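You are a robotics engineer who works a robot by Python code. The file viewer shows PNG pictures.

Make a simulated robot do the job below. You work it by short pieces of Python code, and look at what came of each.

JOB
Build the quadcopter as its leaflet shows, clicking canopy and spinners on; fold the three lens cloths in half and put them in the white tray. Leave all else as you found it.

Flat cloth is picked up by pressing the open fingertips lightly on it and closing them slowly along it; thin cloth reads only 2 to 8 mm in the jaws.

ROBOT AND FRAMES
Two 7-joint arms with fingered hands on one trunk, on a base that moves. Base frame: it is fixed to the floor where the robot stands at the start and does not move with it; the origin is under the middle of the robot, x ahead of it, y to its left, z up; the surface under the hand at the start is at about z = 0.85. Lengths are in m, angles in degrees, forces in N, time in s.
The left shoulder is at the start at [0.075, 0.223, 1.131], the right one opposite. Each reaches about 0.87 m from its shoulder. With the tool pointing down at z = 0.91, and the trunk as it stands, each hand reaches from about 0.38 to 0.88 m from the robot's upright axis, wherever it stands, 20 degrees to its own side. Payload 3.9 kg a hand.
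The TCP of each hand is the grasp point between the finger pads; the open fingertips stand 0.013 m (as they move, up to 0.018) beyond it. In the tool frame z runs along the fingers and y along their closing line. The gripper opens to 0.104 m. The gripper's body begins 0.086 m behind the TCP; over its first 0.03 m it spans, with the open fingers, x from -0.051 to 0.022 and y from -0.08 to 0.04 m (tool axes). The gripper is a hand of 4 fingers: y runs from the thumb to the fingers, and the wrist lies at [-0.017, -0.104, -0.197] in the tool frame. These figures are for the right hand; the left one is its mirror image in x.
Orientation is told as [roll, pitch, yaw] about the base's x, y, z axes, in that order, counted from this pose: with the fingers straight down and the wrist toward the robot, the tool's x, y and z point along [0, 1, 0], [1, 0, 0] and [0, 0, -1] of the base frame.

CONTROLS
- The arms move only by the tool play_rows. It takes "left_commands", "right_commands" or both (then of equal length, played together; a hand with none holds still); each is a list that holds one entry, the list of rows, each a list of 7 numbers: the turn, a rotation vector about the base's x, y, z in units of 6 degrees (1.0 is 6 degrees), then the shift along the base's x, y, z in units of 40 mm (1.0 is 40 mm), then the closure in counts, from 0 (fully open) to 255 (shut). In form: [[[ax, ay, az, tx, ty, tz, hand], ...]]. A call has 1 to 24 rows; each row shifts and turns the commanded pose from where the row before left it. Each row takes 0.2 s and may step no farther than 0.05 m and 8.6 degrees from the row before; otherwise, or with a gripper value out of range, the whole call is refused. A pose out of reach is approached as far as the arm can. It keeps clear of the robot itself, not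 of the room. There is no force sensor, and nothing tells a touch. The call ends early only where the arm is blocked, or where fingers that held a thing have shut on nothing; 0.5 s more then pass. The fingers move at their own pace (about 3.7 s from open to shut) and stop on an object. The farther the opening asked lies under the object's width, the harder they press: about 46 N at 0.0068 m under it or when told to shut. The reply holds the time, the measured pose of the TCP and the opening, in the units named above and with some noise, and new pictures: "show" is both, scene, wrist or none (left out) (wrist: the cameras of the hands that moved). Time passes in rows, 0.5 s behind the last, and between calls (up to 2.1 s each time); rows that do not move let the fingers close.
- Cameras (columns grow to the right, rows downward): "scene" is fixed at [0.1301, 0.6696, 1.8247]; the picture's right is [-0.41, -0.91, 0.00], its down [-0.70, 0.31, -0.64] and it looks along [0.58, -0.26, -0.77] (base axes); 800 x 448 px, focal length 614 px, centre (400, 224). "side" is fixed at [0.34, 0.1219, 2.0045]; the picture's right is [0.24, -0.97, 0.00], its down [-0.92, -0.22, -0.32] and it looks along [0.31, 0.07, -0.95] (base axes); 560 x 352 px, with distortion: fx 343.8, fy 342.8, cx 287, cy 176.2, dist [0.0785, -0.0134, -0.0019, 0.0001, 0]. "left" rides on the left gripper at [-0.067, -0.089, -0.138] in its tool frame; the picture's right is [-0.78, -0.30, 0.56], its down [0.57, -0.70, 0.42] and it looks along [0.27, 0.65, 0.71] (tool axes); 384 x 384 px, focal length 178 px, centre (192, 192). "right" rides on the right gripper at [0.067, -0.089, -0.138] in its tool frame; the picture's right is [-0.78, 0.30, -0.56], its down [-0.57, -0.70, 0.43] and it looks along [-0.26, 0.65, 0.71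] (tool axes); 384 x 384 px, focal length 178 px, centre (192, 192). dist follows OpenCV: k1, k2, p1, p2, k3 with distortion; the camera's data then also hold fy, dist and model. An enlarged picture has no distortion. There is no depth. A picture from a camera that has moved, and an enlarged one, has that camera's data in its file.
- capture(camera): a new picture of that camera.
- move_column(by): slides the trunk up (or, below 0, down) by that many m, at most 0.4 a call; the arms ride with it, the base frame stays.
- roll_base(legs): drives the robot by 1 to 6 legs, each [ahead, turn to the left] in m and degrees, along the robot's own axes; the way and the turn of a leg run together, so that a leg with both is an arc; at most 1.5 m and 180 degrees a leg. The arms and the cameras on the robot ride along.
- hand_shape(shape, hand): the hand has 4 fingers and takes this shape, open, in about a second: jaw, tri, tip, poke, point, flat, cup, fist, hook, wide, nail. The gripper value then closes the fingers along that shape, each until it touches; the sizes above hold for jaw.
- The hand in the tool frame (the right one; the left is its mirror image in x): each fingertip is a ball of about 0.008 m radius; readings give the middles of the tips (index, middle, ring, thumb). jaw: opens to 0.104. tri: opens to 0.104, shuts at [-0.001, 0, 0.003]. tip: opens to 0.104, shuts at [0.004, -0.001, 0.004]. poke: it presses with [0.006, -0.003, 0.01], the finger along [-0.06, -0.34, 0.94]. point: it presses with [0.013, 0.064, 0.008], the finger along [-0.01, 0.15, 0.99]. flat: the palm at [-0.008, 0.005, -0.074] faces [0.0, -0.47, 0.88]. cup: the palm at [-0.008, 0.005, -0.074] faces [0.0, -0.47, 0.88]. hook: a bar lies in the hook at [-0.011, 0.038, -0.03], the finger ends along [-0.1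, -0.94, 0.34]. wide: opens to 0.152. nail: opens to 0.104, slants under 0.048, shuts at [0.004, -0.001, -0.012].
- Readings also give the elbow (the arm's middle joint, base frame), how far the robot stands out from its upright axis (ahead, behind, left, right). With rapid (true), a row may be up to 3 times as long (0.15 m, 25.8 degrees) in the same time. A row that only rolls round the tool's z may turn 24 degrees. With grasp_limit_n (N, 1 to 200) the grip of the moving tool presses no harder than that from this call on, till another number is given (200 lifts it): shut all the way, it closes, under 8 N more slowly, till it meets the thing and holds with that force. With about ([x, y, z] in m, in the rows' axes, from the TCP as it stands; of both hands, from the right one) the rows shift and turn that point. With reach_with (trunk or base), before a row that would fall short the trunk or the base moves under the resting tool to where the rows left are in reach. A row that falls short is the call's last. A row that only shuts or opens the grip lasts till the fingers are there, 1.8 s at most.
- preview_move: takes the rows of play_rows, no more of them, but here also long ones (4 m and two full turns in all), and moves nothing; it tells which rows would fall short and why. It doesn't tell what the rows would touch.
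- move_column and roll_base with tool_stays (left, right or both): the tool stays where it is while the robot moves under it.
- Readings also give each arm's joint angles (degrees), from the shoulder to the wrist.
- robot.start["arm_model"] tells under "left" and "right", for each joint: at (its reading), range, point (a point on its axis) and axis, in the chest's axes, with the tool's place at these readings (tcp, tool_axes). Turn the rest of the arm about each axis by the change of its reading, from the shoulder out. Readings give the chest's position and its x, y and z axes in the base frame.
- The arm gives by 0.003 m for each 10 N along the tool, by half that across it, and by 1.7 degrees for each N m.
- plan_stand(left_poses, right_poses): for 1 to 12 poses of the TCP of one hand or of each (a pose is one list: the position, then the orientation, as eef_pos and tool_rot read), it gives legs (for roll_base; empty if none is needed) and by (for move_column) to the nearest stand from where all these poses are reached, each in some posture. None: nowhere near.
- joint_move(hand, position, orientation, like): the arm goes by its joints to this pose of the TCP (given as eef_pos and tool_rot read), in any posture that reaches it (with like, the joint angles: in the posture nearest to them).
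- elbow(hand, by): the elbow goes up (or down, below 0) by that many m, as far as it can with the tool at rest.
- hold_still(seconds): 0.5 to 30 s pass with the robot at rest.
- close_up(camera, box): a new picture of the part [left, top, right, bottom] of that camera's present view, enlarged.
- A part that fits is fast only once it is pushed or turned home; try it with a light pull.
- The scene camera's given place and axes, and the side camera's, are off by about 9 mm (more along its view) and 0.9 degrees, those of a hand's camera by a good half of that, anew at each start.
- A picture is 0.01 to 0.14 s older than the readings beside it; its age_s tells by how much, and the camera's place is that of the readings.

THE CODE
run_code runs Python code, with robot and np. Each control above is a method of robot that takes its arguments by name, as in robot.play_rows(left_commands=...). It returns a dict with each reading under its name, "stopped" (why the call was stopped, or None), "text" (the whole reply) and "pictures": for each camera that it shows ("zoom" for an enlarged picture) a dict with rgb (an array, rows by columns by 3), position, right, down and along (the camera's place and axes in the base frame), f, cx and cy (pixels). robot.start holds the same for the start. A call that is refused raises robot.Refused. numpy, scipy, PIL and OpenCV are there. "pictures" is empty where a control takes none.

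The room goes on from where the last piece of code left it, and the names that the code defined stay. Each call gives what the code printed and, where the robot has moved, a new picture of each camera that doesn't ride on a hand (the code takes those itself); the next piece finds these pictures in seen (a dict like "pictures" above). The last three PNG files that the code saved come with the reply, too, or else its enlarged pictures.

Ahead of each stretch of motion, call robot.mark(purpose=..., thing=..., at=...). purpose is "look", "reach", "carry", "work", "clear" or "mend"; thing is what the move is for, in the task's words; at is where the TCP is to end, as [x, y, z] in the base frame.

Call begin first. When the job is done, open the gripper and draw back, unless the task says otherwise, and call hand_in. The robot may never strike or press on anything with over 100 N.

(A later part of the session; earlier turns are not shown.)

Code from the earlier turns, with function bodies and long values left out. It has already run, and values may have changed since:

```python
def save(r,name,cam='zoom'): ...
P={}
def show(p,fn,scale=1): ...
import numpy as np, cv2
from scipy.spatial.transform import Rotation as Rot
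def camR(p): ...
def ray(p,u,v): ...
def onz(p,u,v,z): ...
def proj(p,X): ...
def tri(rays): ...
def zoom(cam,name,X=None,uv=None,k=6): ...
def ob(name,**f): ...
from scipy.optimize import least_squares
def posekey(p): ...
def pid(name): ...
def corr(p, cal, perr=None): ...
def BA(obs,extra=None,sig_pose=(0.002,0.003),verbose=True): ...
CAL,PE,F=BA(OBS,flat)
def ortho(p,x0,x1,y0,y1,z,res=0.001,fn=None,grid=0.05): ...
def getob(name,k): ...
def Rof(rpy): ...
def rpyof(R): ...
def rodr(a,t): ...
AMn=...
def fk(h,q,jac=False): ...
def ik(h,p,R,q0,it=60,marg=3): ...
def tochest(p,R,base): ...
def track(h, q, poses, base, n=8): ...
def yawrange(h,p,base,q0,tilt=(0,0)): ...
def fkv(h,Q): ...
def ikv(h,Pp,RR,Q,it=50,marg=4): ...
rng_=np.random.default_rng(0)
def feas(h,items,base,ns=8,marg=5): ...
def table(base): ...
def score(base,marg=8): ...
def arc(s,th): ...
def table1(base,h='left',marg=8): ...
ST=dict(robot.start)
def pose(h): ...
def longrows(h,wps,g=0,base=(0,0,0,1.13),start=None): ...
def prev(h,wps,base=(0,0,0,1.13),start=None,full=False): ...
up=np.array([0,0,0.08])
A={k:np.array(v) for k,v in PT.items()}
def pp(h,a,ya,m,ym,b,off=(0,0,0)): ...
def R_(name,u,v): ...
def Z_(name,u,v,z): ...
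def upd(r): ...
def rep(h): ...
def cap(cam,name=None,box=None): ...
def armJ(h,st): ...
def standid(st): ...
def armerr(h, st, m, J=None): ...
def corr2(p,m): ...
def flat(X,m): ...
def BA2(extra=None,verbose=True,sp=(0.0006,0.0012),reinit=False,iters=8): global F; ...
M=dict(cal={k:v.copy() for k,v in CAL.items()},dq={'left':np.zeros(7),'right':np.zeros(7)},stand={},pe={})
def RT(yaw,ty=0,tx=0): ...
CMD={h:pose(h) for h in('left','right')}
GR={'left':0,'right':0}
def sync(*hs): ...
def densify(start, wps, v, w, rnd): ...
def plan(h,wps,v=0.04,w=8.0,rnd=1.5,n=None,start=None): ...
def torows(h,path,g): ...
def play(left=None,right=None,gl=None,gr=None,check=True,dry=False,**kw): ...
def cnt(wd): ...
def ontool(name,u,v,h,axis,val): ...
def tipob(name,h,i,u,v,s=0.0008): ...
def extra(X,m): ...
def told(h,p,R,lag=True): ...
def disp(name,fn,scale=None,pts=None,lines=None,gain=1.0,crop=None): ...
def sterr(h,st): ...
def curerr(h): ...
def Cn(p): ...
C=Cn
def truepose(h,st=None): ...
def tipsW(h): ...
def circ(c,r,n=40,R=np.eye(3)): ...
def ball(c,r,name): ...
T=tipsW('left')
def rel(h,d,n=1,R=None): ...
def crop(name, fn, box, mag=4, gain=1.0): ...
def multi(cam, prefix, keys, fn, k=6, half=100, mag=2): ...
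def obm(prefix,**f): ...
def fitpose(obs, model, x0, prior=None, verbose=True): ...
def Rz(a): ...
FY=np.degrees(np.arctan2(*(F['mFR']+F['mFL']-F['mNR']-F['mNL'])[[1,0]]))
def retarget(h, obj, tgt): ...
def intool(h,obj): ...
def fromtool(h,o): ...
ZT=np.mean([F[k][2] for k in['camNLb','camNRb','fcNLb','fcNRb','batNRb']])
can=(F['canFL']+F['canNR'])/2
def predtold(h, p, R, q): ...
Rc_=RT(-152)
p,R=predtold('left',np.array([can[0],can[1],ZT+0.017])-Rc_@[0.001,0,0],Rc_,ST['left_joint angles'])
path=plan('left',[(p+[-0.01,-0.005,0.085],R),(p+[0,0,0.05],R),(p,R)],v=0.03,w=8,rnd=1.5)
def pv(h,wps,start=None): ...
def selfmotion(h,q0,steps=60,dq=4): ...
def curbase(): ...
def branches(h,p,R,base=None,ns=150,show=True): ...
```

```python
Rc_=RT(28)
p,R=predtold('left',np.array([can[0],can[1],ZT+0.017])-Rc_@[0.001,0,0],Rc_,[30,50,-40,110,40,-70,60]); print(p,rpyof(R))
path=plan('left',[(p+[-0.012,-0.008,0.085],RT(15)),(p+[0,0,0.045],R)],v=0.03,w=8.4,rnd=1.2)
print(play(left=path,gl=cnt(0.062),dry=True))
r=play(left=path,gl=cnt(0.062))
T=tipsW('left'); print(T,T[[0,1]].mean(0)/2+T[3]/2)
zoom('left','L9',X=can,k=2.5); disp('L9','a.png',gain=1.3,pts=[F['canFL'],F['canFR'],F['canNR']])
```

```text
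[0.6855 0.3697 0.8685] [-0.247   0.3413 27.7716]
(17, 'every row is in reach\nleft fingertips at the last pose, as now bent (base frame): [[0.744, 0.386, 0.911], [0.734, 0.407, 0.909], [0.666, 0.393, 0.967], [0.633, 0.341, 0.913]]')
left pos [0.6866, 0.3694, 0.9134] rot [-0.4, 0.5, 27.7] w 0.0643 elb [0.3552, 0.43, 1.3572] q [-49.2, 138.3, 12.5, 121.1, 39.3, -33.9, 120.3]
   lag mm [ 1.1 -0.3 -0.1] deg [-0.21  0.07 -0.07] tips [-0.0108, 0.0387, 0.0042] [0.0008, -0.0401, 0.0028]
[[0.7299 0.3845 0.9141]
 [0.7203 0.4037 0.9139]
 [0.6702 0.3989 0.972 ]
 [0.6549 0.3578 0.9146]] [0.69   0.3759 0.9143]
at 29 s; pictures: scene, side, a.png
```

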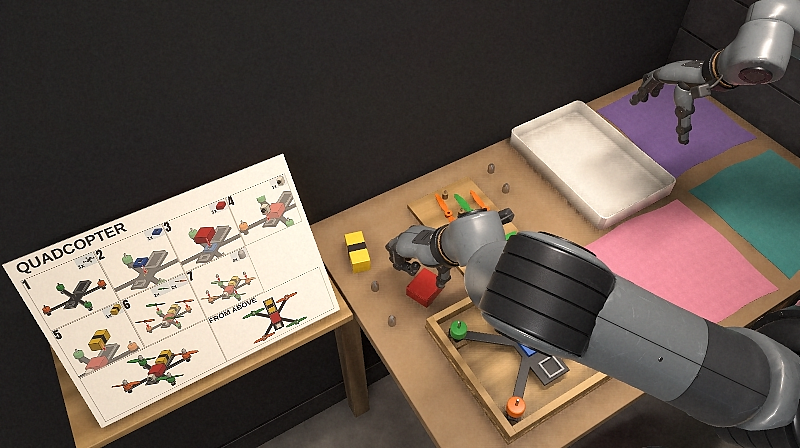

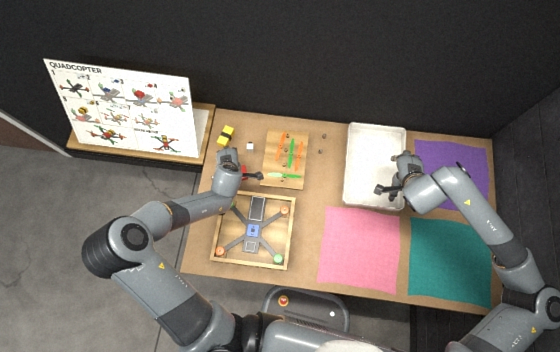

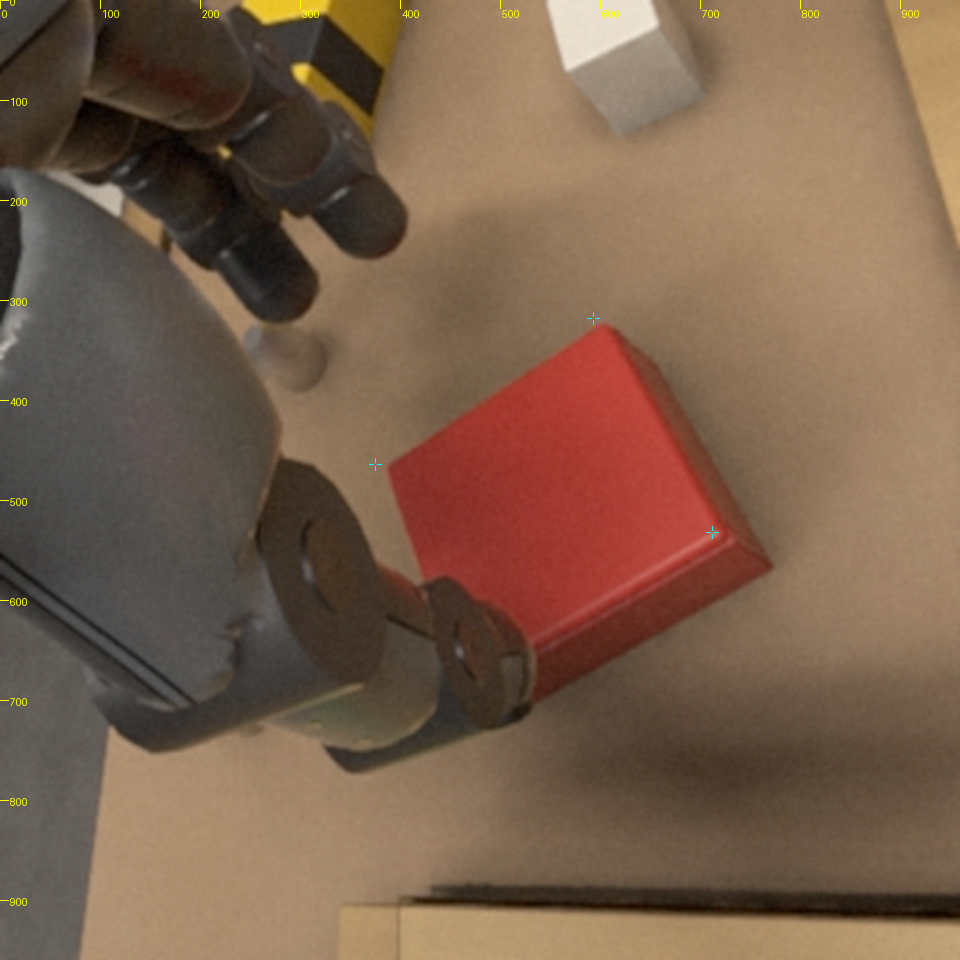

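```python
ob('L9',canFL=(386,467),canFR=(607,322),canNR=(728,537),camNL=(566,69),camNLb=(623,136),camNRb=(706,93))
BA2(extra,sp=(0.001,0.002))
ZT=np.mean([F[k][2] for k in['camNLb','camNRb','fcNLb','fcNRb','batNRb']])
can=(F['canFL']+F['canNR'])/2; print(can,ZT,np.degrees(np.arctan2(*(F['canFR']-F['canNR'])[[1,0]])))
p,R=told('left',np.array([can[0],can[1],ZT+0.017])-Rc_@[0.0005,0,0],Rc_)
path=plan('left',[(p+[0,0,0.025],R),(p,R)],v=0.015,rnd=1.0)
print(play(left=path,dry=True))
```

```text
L1a 0.58; L1b 0.37; L1c 0.74; L2a 0.46; L2b 0.35; L2c 0.23; L3 0.54; L5b 0.57; L5c 0.10; L5m_bFL 0.13; L5m_camNR 0.08; L5m_mFL 0.10; L5m_mNL 0.07; L5m_mNR 0.26; L8 0.74; L9 0.61; LF 0.78; LQ 0.56; R1 1.01; RQ 0.42; scF 0.46; scM 0.29; scM2 0.25; scP 0.42; scP2 0.33; scQ 0.30; sd5 0.12; sdF 0.37; sdM 0.24; sdM2 0.60; sdP 0.59; sdQ 0.36
scene [ 6.7  1.2 25.4] [ 0.74  0.39 -0.32] +- [2.3 1.8 3. ]
side [ 0.9 -4.1  4. ] [-0.08 -0.37  0.3 ] +- [2.8 2.7 3.5]
left [-1.3  0.9 -4.5] [ 0.19  0.04 -0.21] +- [0.6 0.7 1.2]
right [5.7 3.1 5.7] [ 0.05 -0.17  0.07] +- [2.9 2.3 2.8]
dq [ 0.4  -0.7  -0.29 -0.49 -0.66 -0.47 -0.08] [-0.06  0.21 -0.02 -0.11 -0.09  0.07 -0.04] stand {1: array([-0.0007, -0.0005,  0.0004])}
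0 left [0.1 0.4 0.3] [-0.04 -0.01  0.04] | 1 right [-0.4 -0.6 -0.4] [-0.02  0.03  0.03] | 2 left [ 0.1  0.4 -0.1] [0.01 0.01 0.04] | 3 right [0.5 0.2 0.4] [ 0.02 -0.03 -0.03] | 4 left [ 0.2 -0.8  0.9] [ 0.02  0.   -0.01] | 5 left [-0.5 -0.6 -0. ] [-0.    0.   -0.04] | 6 left [-0.2 -0.3 -0.6] [-0.01 -0.02 -0.04] | 7 left [-0.2  0.4 -0.5] [ 0.06 -0.02 -0.01] | 8 left [0.3 1.1 0.1] [ 0.01 -0.    0.02] | 
[0.6878 0.3706 0.8748] 0.8506667136555756 28.08144743395765
(5, 'every row is in reach\nleft fingertips at the last pose, as now bent (base frame): [[0.723, 0.371, 0.858], [0.713, 0.389, 0.858], [0.664, 0.386, 0.917], [0.648, 0.343, 0.861]]')
at 29 s; pictures: scene, side
```

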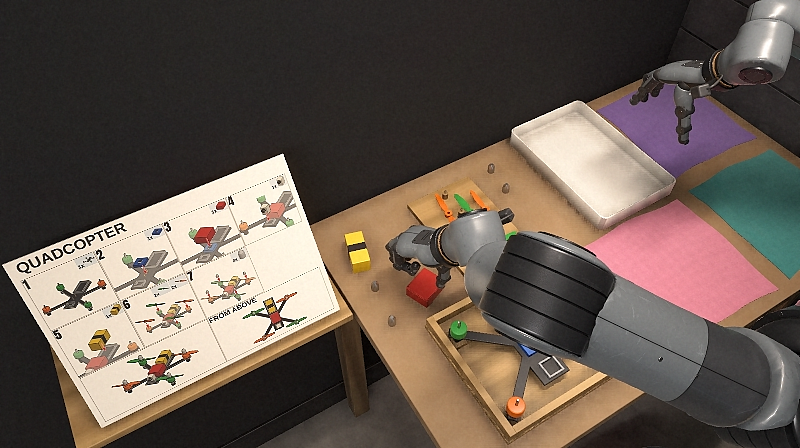

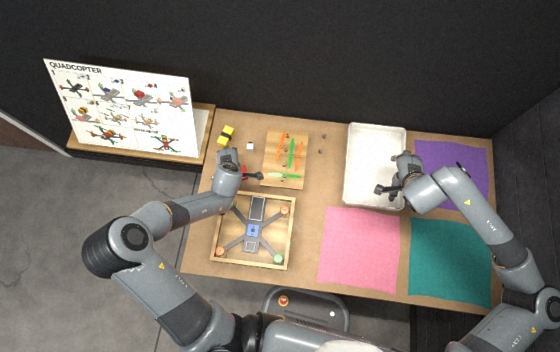

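```python
r=play(left=path)
r=play(left=rel('left',[0,0,0],2),gl=255,grasp_limit_n=25)
print(ST['left_fingertips'])
zoom('left','L10',X=can,k=2.5); disp('L10','a.png',gain=1.3,pts=[F['canFL'],F['canFR'],F['canNR']])
zoom('scene','sc10',X=can,k=6); disp('sc10','b.png',gain=1.3,pts=[F['canFL'],F['canFR'],F['canNR']])
```

```text
left pos [0.6835, 0.3619, 0.8627] rot [-0.1, 0.9, 27.6] w 0.0643 elb [0.384, 0.424, 1.3318] q [-63.5, 142.2, 19.4, 115.9, 29.9, -33.5, 130.5]
   lag mm [ 0.9 -0.1 -0.5] deg [ 0.15 -0.16  0.06] tips [-0.0108, 0.0387, 0.0042] [0.0008, -0.0401, 0.0028]
left pos [0.6838, 0.3617, 0.8624] rot [-0.1, 1.0, 27.6] w 0.0367 elb [0.384, 0.424, 1.3318] q [-63.6, 142.3, 19.5, 115.8, 29.9, -33.5, 130.6]
   lag mm [ 1.2 -0.3 -0.8] deg [ 0.1  -0.07  0.06] tips [-0.0088, 0.0261, 0.0041] [0.0014, -0.0307, 0.0032]
[[-0.0088, 0.0261, 0.0041], [0.0115, 0.026, 0.0043], [0.03, -0.0068, -0.0606], [0.0014, -0.0307, 0.0032]]
at 33 s; pictures: scene, side, a.png, b.png
```

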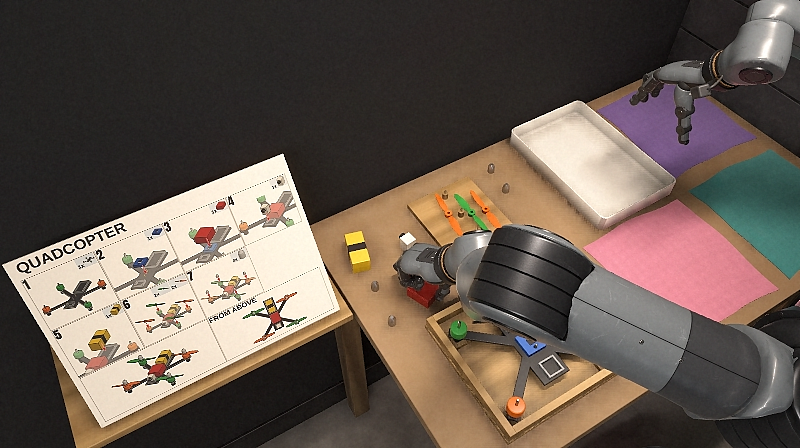

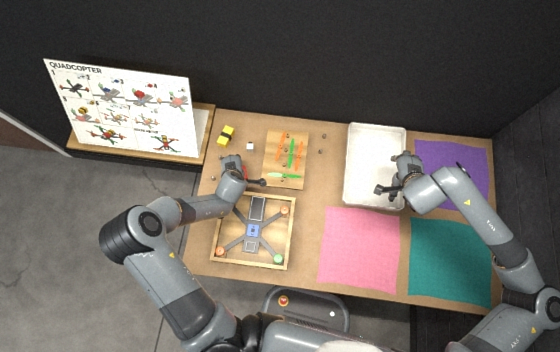

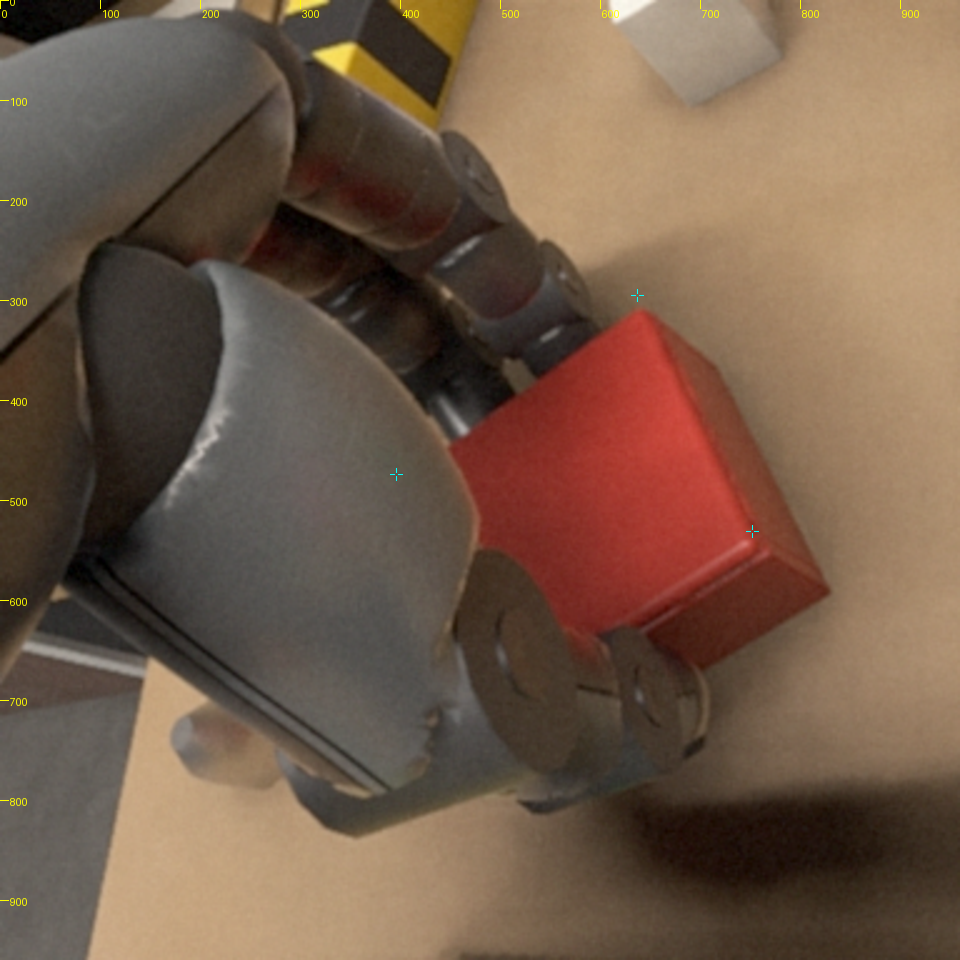

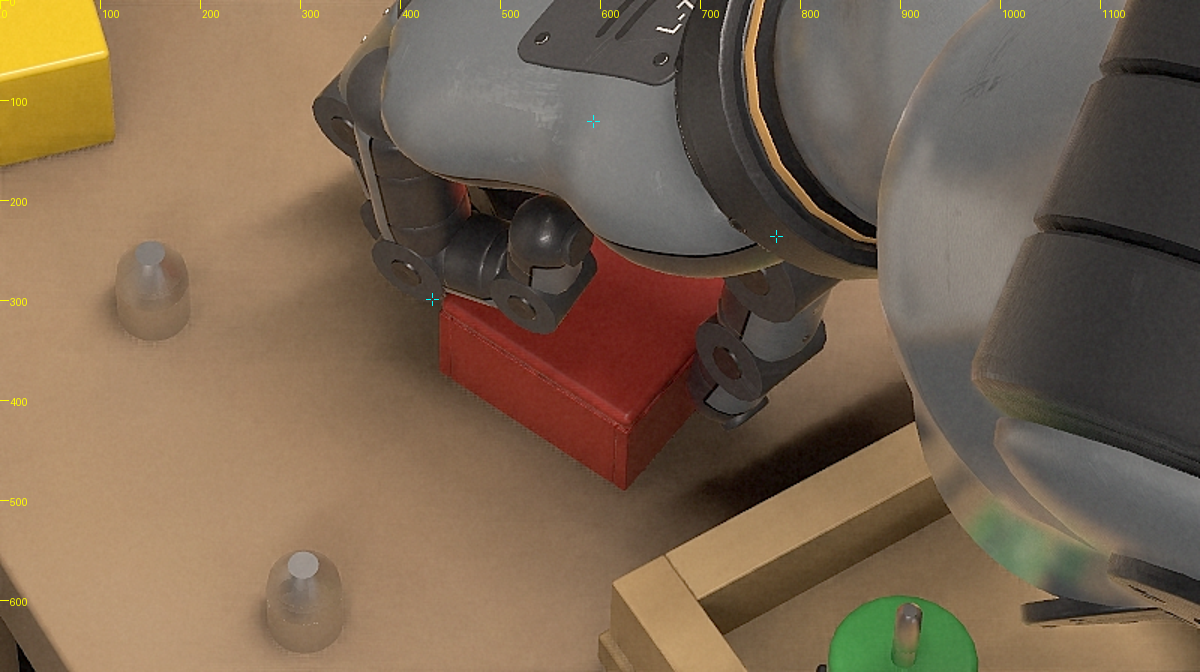

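```python
def boxmodel(L,W,H):
    # x along the long side toward the 'L' end, y to its left
    m={}
    for k,(sx,sy) in dict(FL=(1,-1),NL=(1,1),FR=(-1,-1),NR=(-1,1)).items():
        m[k]=[sx*(L/2-0.0003),sy*(W/2-0.0003),H-0.0003]; m[k+'b']=[sx*L/2,sy*W/2,0]
    return m
oc=[('scP2','FL',567,237),('scP2','FR',728,58),('scP2','NR',912,174),('scP2','NL',753,355),('scP2','FLb',566,304),('scP2','NLb',751,421),('scP2','NRb',908,243),('sdP','FL',373,561),('sdP','FR',555,519),('sdP','NR',587,662),('sdP','NRb',596,689),('L9','FL',386,467),('L9','FR',607,322),('L9','NR',728,537),('L9','NRb',774,566),('L9','FRb',659,364),('L1b','FR',691,653),('L1b','FL',567,853),('L1b','NRb',899,790)]
def fitdims(obs,mk,d0,p0,yaw0):
    qs={n:C(n) for n in {o[0] for o in obs}}
    def res(x):
        m=mk(*x[4:]); return np.concatenate([proj(qs[n],x[:3]+Rz(x[3]*100)@m[k])-np.array([u,v])/P[n]['scale'] for n,k,u,v in obs])
    s=least_squares(res,np.r_[p0,yaw0/100,d0]); print('pos',s.x[:3],'yaw',s.x[3]*100,'dims',s.x[4:],'rms',np.sqrt((s.fun**2).mean())); return s.x
x=fitdims(oc,boxmodel,[.054,.046,.024],[.688,.371,.851],118); CANM=boxmodel(*x[4:]); CANH=x[6]
ob('L10',camNLb=(695,105),camNRb=(784,58),sp2=(184,737)); BA2(extra,sp=(0.001,0.002),verbose=False)
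pb,Rb=fitpose([('L10','FR',643,307),('L10','NR',757,544),('L10','NRb',831,592),('L10','FRb',720,368),('sc10','NL',628,422),('sc10','NLb',626,490),('sc10','FLb',440,371)],CANM,(x[:3],Rz(118)))
held=intool('left',(pb,Rb)); print(held[0],Rot.from_matrix(held[1]).as_euler('xyz',degrees=True))
ctr=(F['pinB']+F['pinF'])/2; ZP=(F['pNL'][2]+F['pNR'][2])/2; print(ctr,ZP)
def toolfor(held,tgt):
    R=tgt[1]@held[1].T; return np.array(tgt[0])-R@held[0],R
pt,Rt=toolfor(held,([ctr[0],ctr[1],ctr[2]+0.010],Rz(FY)))
p,R=predtold('left',pt,Rt,[-38,131.7,-8.4,123.3,-0.3,34.9,60.1]); print(pt,p,rpyof(R))
robot.mark(purpose='carry',thing='canopy',at=[0.504,0.262,0.893])
p0,Rr=CMD['left']
path=plan('left',[(p0+[0,0,0.05],Rr),(p0+[-0.03,-0.015,0.09],RT(10)),(p+[0.02,0.01,0.035],RT(-70)),(p+[0,0,0.015],R),(p,R)],v=0.03,w=8.4,rnd=1.2)
r=play(left=path)
pe_,Re_=fromtool('left',held); print(pe_,Rot.from_matrix(Re_).as_euler('xyz',degrees=True))
pts=[pe_+Re_@np.array(v) for v in CANM.values()]
zoom('left','L11',X=pe_+[-0.035,0,0],k=2.6); disp('L11','a.png',gain=1.3,pts=pts+[F[k] for k in('sFL','sFR','sNL','sNR','pNL','pNR')])
zoom('side','sd11',X=pe_,k=6); disp('sd11','b.png',pts=pts)
```

```text
pos [0.6878 0.3706 0.8501] yaw 118.10863775419138 dims [0.0548 0.0467 0.0252] rms 0.5801463757511188
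pos [0.6852 0.3698 0.851 ] rpy [  0.82   0.1  118.41] sd mm [0.16 0.16 0.24] deg [0.35 0.28 0.18] res mm [-0.12  0.04 -0.05  0.24  0.72  0.2  -0.42 -0.39 -0.16 -0.25 -0.05 -0.07 -0.01  0.23]
[ 0.0002 -0.0041  0.0168] [-178.9153   -0.2687   -0.4044]
[0.5045 0.2651 0.8964] 0.8799522424835857
[0.5046 0.2613 0.9232] [0.4996 0.2578 0.9242] [ -0.693   -1.2919 -83.9164]
left pos [0.5005, 0.2577, 0.9235] rot [-0.6, -1.2, -83.9] w 0.0359 elb [0.2772, 0.4618, 1.3591] q [-14.8, 127.9, -27.0, 129.0, -9.6, 35.3, 61.7]
   lag mm [ 0.9 -0.1 -0.7] deg [ 0.1  -0.08  0.02] tips [-0.0088, 0.0261, 0.0041] [0.0003, -0.0304, 0.0027]
[0.5046 0.2645 0.9048] [ 0.0389 -0.101   6.6213]
at 37 s; pictures: scene, side, a.png, b.png
```

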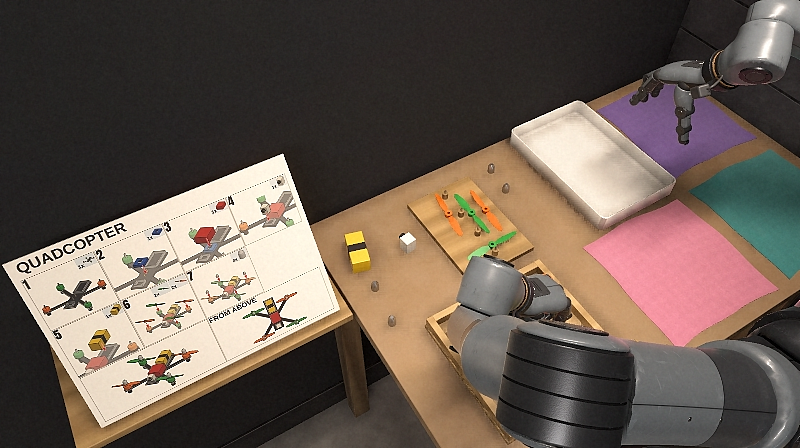

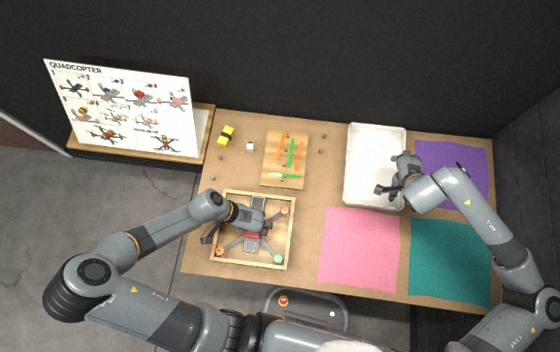

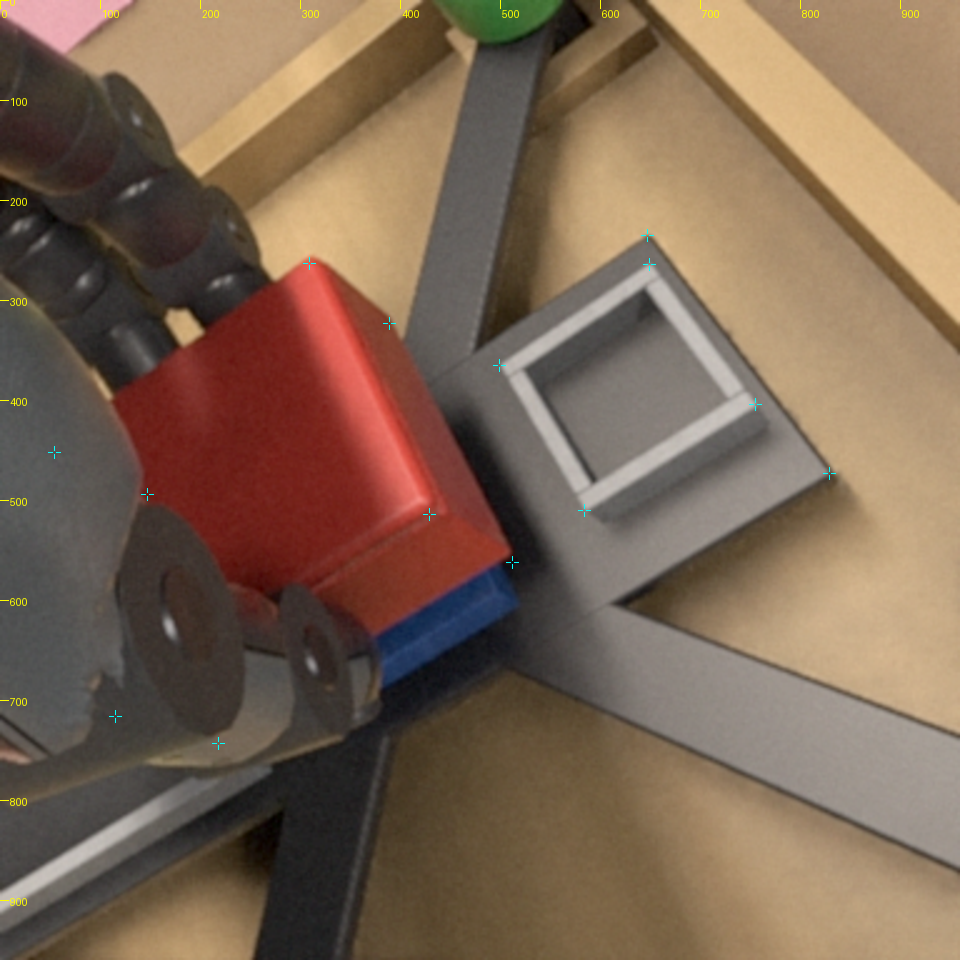

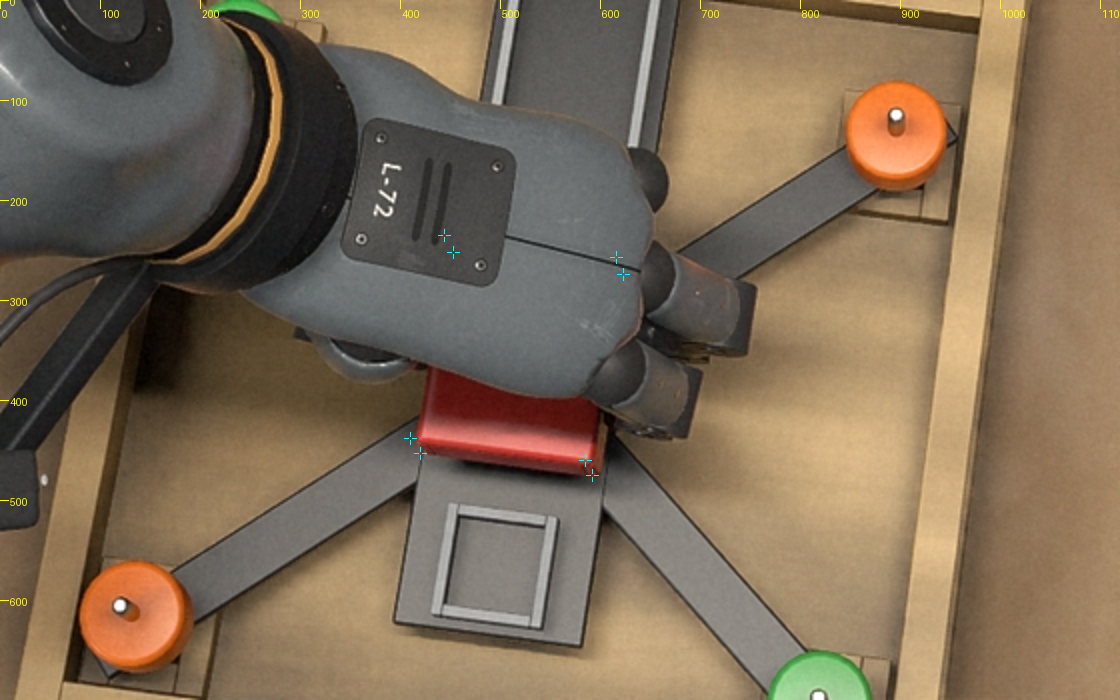

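```python
ob('L11',sFR=(500,365),sNR=(650,264),sNL=(755,404),sFL=(585,510),pNR=(649,235),pNL=(830,473))
zoom('left','L11c',X=pe_+Re_@[-0.027,0,0.01],k=5); disp('L11c','a.png',gain=1.3)
crop('sd11','b.png',(395,380,625,510),5,gain=1.3)
```

```text
at 37 s; pictures: a.png, b.png
```

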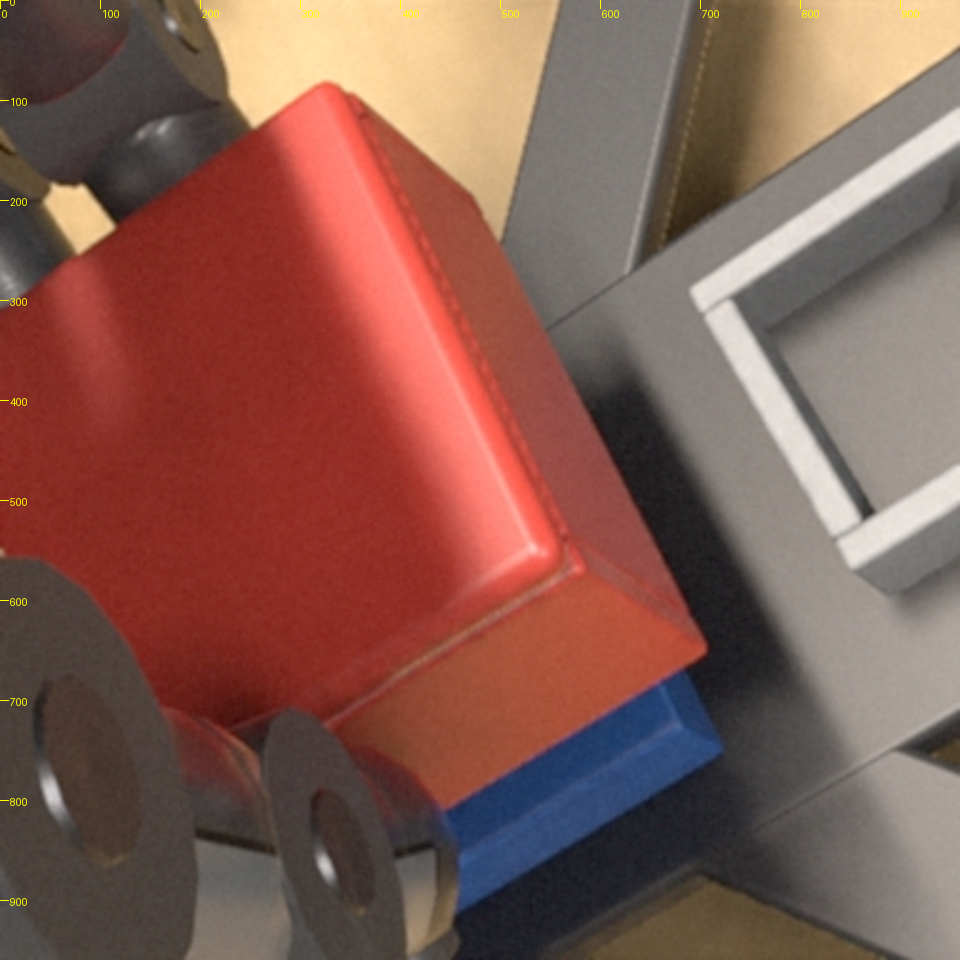

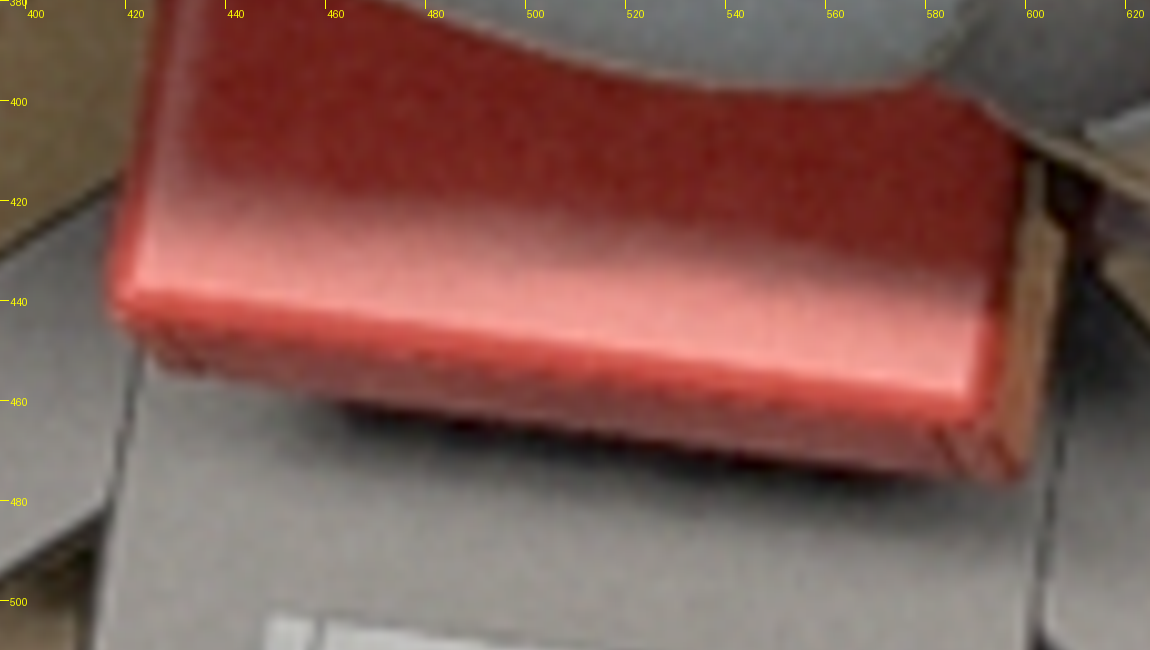

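```python
def fitpose(obs,model,x0,prior=None,verbose=True):
    qs={n:C(n) for n in {o[0] for o in obs}}
    def res(x,raw=False):
        R=Rot.from_rotvec(x[3:]).as_matrix()@x0[1]; r=[]
        for n,k,u,v in obs:
            q=qs[n]; uv=np.array([u,v])/P[n]['scale']
            if isinstance(k,tuple):
                X=x0[0]+x[:3]+np.array([model[i] for i in k])@R.T; a,b=proj(q,X); d=(b-a)/np.linalg.norm(b-a); e=np.array([d[0]*(uv-a)[1]-d[1]*(uv-a)[0]]); X=X[0]
            else:
                X=x0[0]+x[:3]+R@np.array(model[k]); e=proj(q,X)-uv
            r+=list(e*np.linalg.norm(X-q['position'])/q['f']*1000 if raw else e/0.7)
        if prior is not None and not raw: r+=list(x/np.array(prior))
        return np.array(r)
    s=least_squares(res,np.zeros(6),x_scale=1e-3); R=Rot.from_rotvec(s.x[3:]).as_matrix()@x0[1]
    if verbose:
        sd=np.sqrt(np.diag(np.linalg.inv(s.jac.T@s.jac)))
        print('pos',x0[0]+s.x[:3],'rpy',Rot.from_matrix(R).as_euler('xyz',degrees=True).round(2),'sd mm',(sd[:3]*1000).round(2),'deg',np.degrees(sd[3:]).round(2),'res mm',res(s.x,True).round(2))
    return x0[0]+s.x[:3],R
ob('L11c',sFR=(689,289),sFL=(849,570))
BA2(extra,sp=(0.001,0.002),verbose=False); print(M['pe'][pid('L11')])
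CANM=boxmodel(0.0548,0.0468,0.025)
for k in('FL','NL','FR','NR'):
    CANM[k+'w']=list(np.array(CANM[k+'b'])+[0,0,0.022]); CANM[k+'s']=[CANM[k+'b'][0],np.sign(CANM[k+'b'][1])*(0.0234-0.0003),0.0247]
o1_=[('L11c','NRw',583,571),('L11c','FRw',353,95),('L11c','NRb',708,652),('L11c','FRb',472,194),('L11c',('NRb','NLb'),443,808),('L11c',('FRs','FLs'),40,280),('L11c',('FRs','FLs'),280,110),('L11c',('NRw','NLw'),345,716)]
o2_=[('sd11','NRb',426,454),('sd11','FRb',599.5,476),('sd11',('FRb','FLb'),607.5,428),('sd11',('NRs','NLs'),425,385),('sd11',('NRs','NLs'),417.5,436)]
fitpose(o1_,CANM,(pe_,Re_)); pb,Rb=fitpose(o1_+o2_,CANM,(pe_,Re_))
ctr=(F['pinB']+F['pinF'])/2; ZP=(F['pNL'][2]+F['pNR'][2])/2; print(ctr,ZP,FY)
```

```text
[-0.0001 -0.     -0.0003 -0.0001 -0.0002  0.0005]
pos [0.5049 0.2624 0.9047] rpy [-0.76 -1.91  6.25] sd mm [0.16 0.27 0.38] deg [0.24 0.29 0.16] res mm [ 0.05 -0.01 -0.2  -0.61 -0.19  0.05  0.03  0.12 -0.01  0.2   0.3   0.05]
pos [0.5049 0.2626 0.905 ] rpy [-0.65 -1.99  6.31] sd mm [0.11 0.15 0.22] deg [0.2  0.28 0.15] res mm [ 0.05 -0.01 -0.23 -0.62 -0.18  0.11  0.    0.16  0.05  0.15  0.26  0.05  0.24  0.13  0.01  0.39  0.1  -0.26  0.01]
[0.5046 0.2651 0.8965] 0.8800787603211353 6.6222471434466295
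at 37 s; pictures: none, as the robot has not moved
```

```python
held=intool('left',(pb,Rb))
p,R=retarget('left',(pb,Rb),(np.array([ctr[0],ctr[1],0.8865]),Rz(FY)))
p=p+[0,-0.0005,0]
r=play(left=plan('left',[(p+[0,0,0.013],R),(p,R)],v=0.005,w=1.2,rnd=0.6))
pe_,Re_=fromtool('left',held); print(pe_,Rot.from_matrix(Re_).as_euler('xyz',degrees=True))
pts=[pe_+Re_@np.array(CANM[k]) for k in('NRw','FRw','NRb','FRb')]
zoom('left','L12c',X=pe_+Re_@[-0.03,0,0.008],k=4.5); disp('L12c','a.png',gain=1.3,pts=pts+[F['sFR'],F['sFL']])
zoom('side','sd12',X=pe_,k=6); disp('sd12','b.png',pts=pts)
```

```text
left pos [0.501, 0.2596, 0.9053] rot [-2.5, -0.6, -83.5] w 0.0359 elb [0.29, 0.4671, 1.3451] q [-27.4, 126.0, -15.8, 125.4, -11.7, 35.1, 64.1]
   lag mm [ 1.  -0.1 -0.4] deg [ 0.07 -0.18  0.06] tips [-0.0088, 0.0261, 0.0041] [-0.0012, -0.0323, 0.0028]
[0.5049 0.2652 0.8866] [-0.015  -0.1414  6.7282]
at 38 s; pictures: scene, side, a.png, b.png
```

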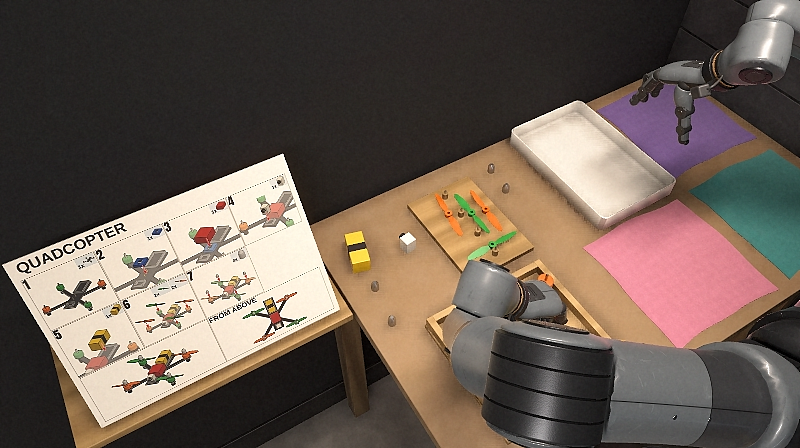

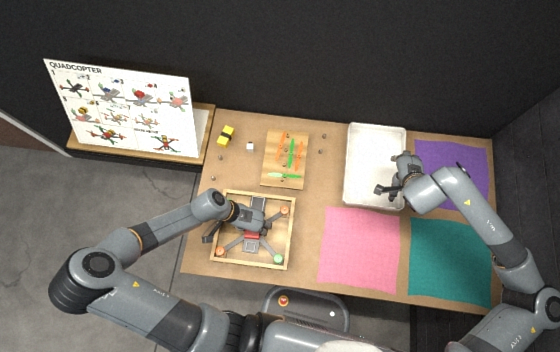

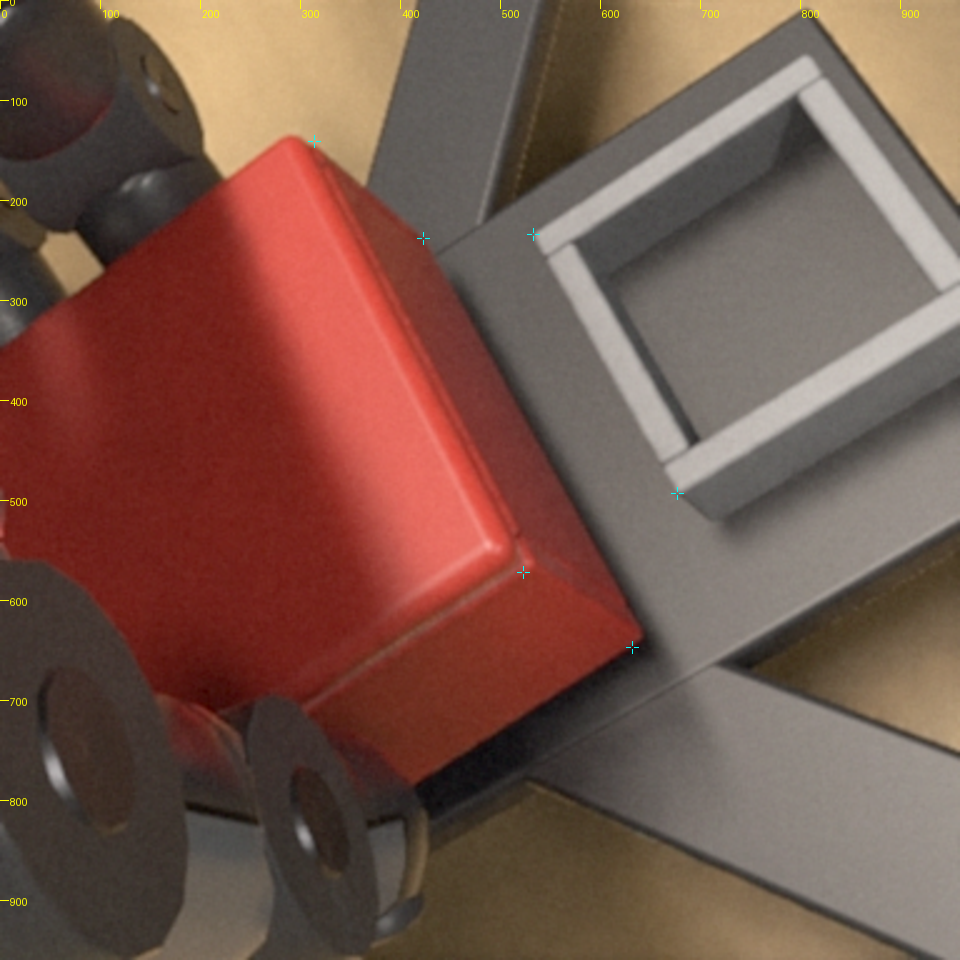

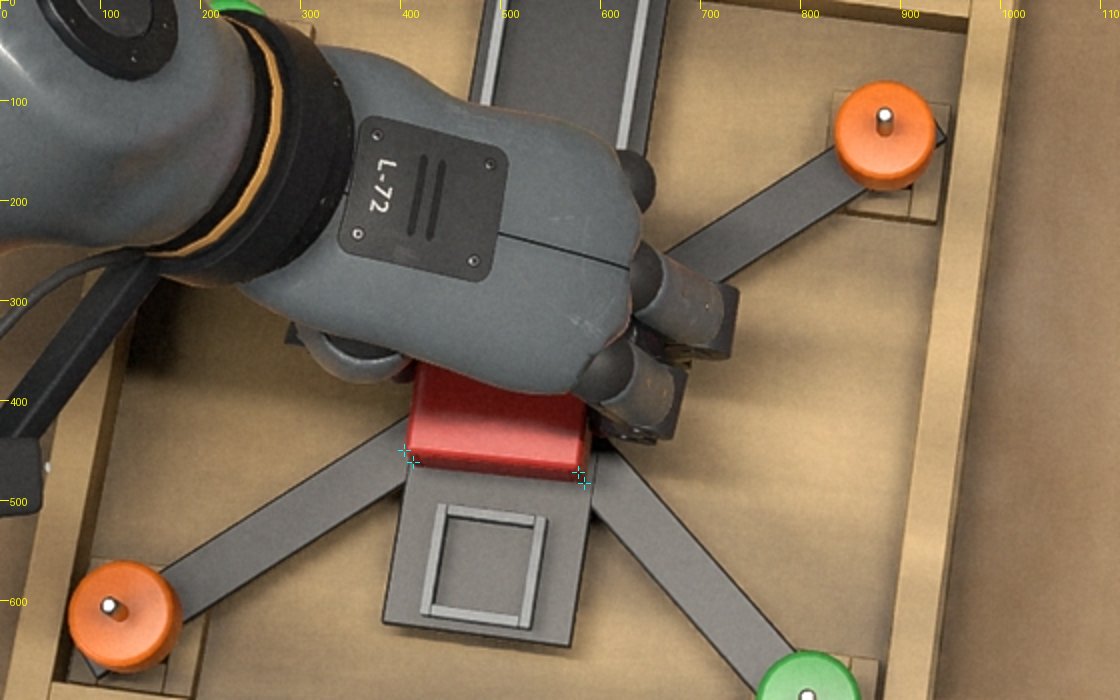

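```python
ob('L12c',sFR=(532,235),sFL=(679,491),sNR=(808,54))
BA2(extra,sp=(0.001,0.002),verbose=False)
crop('sd12','b.png',(385,380,615,510),5,gain=1.3)
o1_=[('L12c','NRw',534,566),('L12c','FRw',316,145),('L12c','NRb',647,637),('L12c','FRb',425,236),('L12c',('NRb','NLb'),415,782),('L12c',('FRs','FLs'),40,313),('L12c',('FRs','FLs'),250,160),('L12c',('NRw','NLw'),310,703)]
pb,Rb=fitpose(o1_,CANM,(pe_,Re_))
print(ST['left_fingertips'],ST['left_grip_width'])
```

```text
pos [0.504  0.2662 0.8875] rpy [ 0.22 -0.01  7.86] sd mm [0.17 0.29 0.43] deg [0.26 0.32 0.18] res mm [-0.02 -0.21 -0.11 -0.66 -0.3   0.23 -0.02  0.   -0.05  0.29  0.29  0.24]
[[-0.0088, 0.0261, 0.0041], [0.0115, 0.0254, 0.0039], [0.0305, -0.0047, -0.0652], [-0.0012, -0.0323, 0.0028]] 0.0359
at 38 s; pictures: b.png
```

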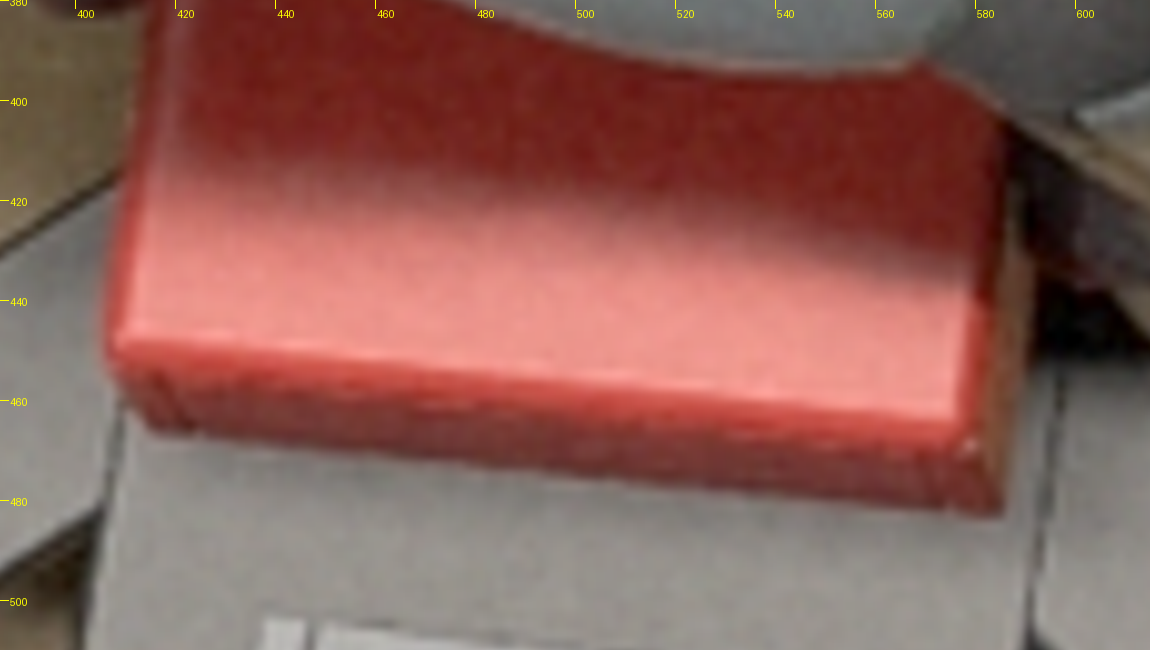

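```python
o2_=[('sd12','NRb',415.5,466),('sd12','FRb',585.5,483.5),('sd12',('FRb','FLb'),592,430),('sd12',('NRs','NLs'),413,390),('sd12',('NRs','NLs'),406,445)]
pb,Rb=fitpose(o1_+o2_,CANM,(pe_,Re_)); held=intool('left',(pb,Rb))
robot.mark(purpose='work',thing='canopy',at=[0.501,0.259,0.895])
p,R=retarget('left',(pb,Rb),(np.array([ctr[0],ctr[1],pb[2]-0.002]),Rz(FY)))
r=play(left=[(p,R),(p+[0,0,-0.003],R),(p+[0,0,-0.006],R)])
pe_,Re_=fromtool('left',held); print(pe_,Rot.from_matrix(Re_).as_euler('xyz',degrees=True))
pts=[pe_+Re_@np.array(CANM[k]) for k in('NRw','FRw','NRb','FRb')]
seat=[np.array([ctr[0],ctr[1],ZP])+Rz(FY)@np.array(CANM[k]) for k in('FRb','NRb','NLb')]
zoom('left','L13c',X=pe_+Re_@[-0.03,0,0.008],k=4.5); disp('L13c','a.png',gain=1.3,pts=pts+[F['sFR'],F['sFL']],lines=[seat])
```

```text
pos [0.5043 0.2656 0.8867] rpy [-0.12 -0.09  7.84] sd mm [0.12 0.16 0.24] deg [0.22 0.31 0.17] res mm [ 0.03 -0.21 -0.09 -0.56 -0.41  0.1  -0.12 -0.02 -0.23  0.37  0.4   0.26 -0.53  0.07 -0.25  0.27  0.1  -0.13  0.12]
left pos [0.5011, 0.2586, 0.9001] rot [-2.8, -0.5, -84.6] w 0.0359 elb [0.2971, 0.4669, 1.342] q [-33.8, 126.4, -10.0, 123.9, -11.3, 35.3, 63.5]
   lag mm [ 0.9 -0.5  2.4] deg [0.03 0.02 0.18] tips [-0.0088, 0.0261, 0.0041] [-0.0002, -0.0318, 0.0035]
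[0.5045 0.2652 0.8817] [0.0461 0.1757 6.7948]
at 39 s; pictures: scene, side, a.png
```

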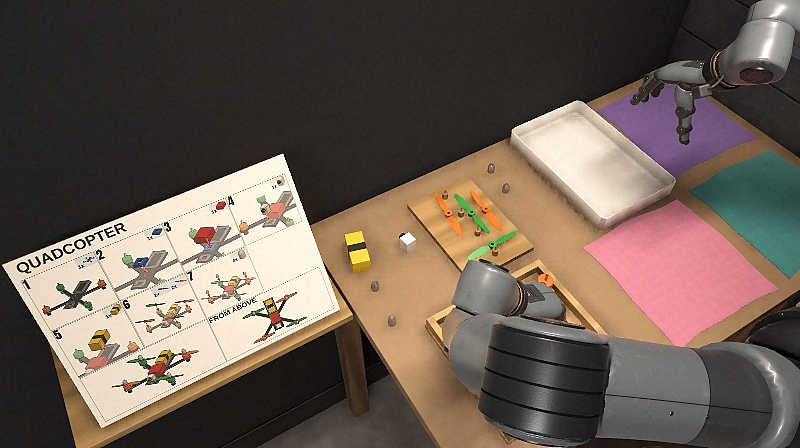

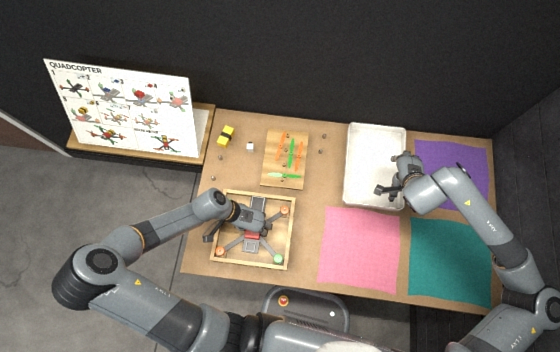

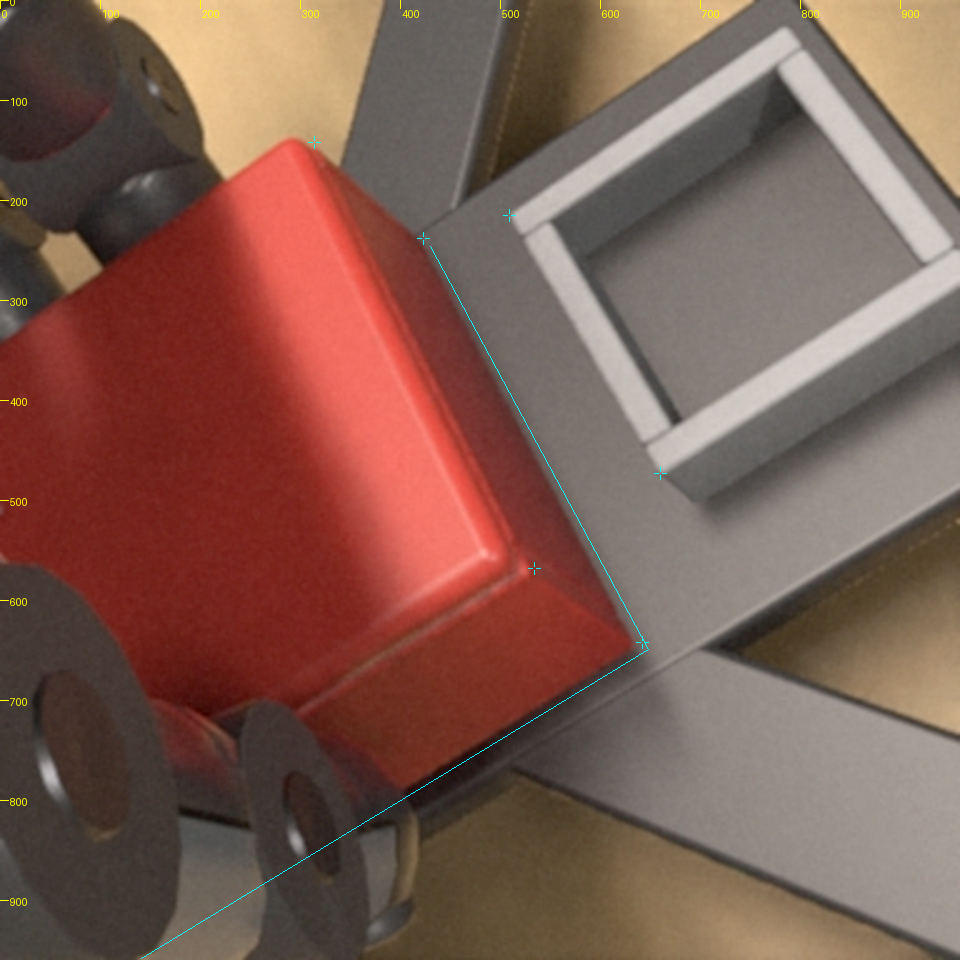

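```python
z0=ST['left_eef_pos'][2]
r=play(left=rel('left',[0,0,-0.005],2),grasp_limit_n=35)
print('sank',(z0-ST['left_eef_pos'][2])*1000)
zoom('left','L14c',X=pe_+Re_@[-0.03,0,0.008],k=4.5); disp('L14c','a.png',gain=1.3,pts=[F['sFR'],F['sFL']],lines=[seat])
```

```text
left pos [0.5013, 0.2578, 0.8984] rot [-2.6, -0.5, -84.7] w 0.0351 elb [0.2992, 0.4671, 1.341] q [-35.5, 126.4, -8.4, 123.5, -11.1, 35.1, 63.1]
   lag mm [ 1.1 -1.3  5.7] deg [ 0.04 -0.18  0.08] tips [-0.0085, 0.0247, 0.0039] [-0.0002, -0.0318, 0.0035]
sank 1.7000000000000348
at 40 s; pictures: scene, side, a.png
```

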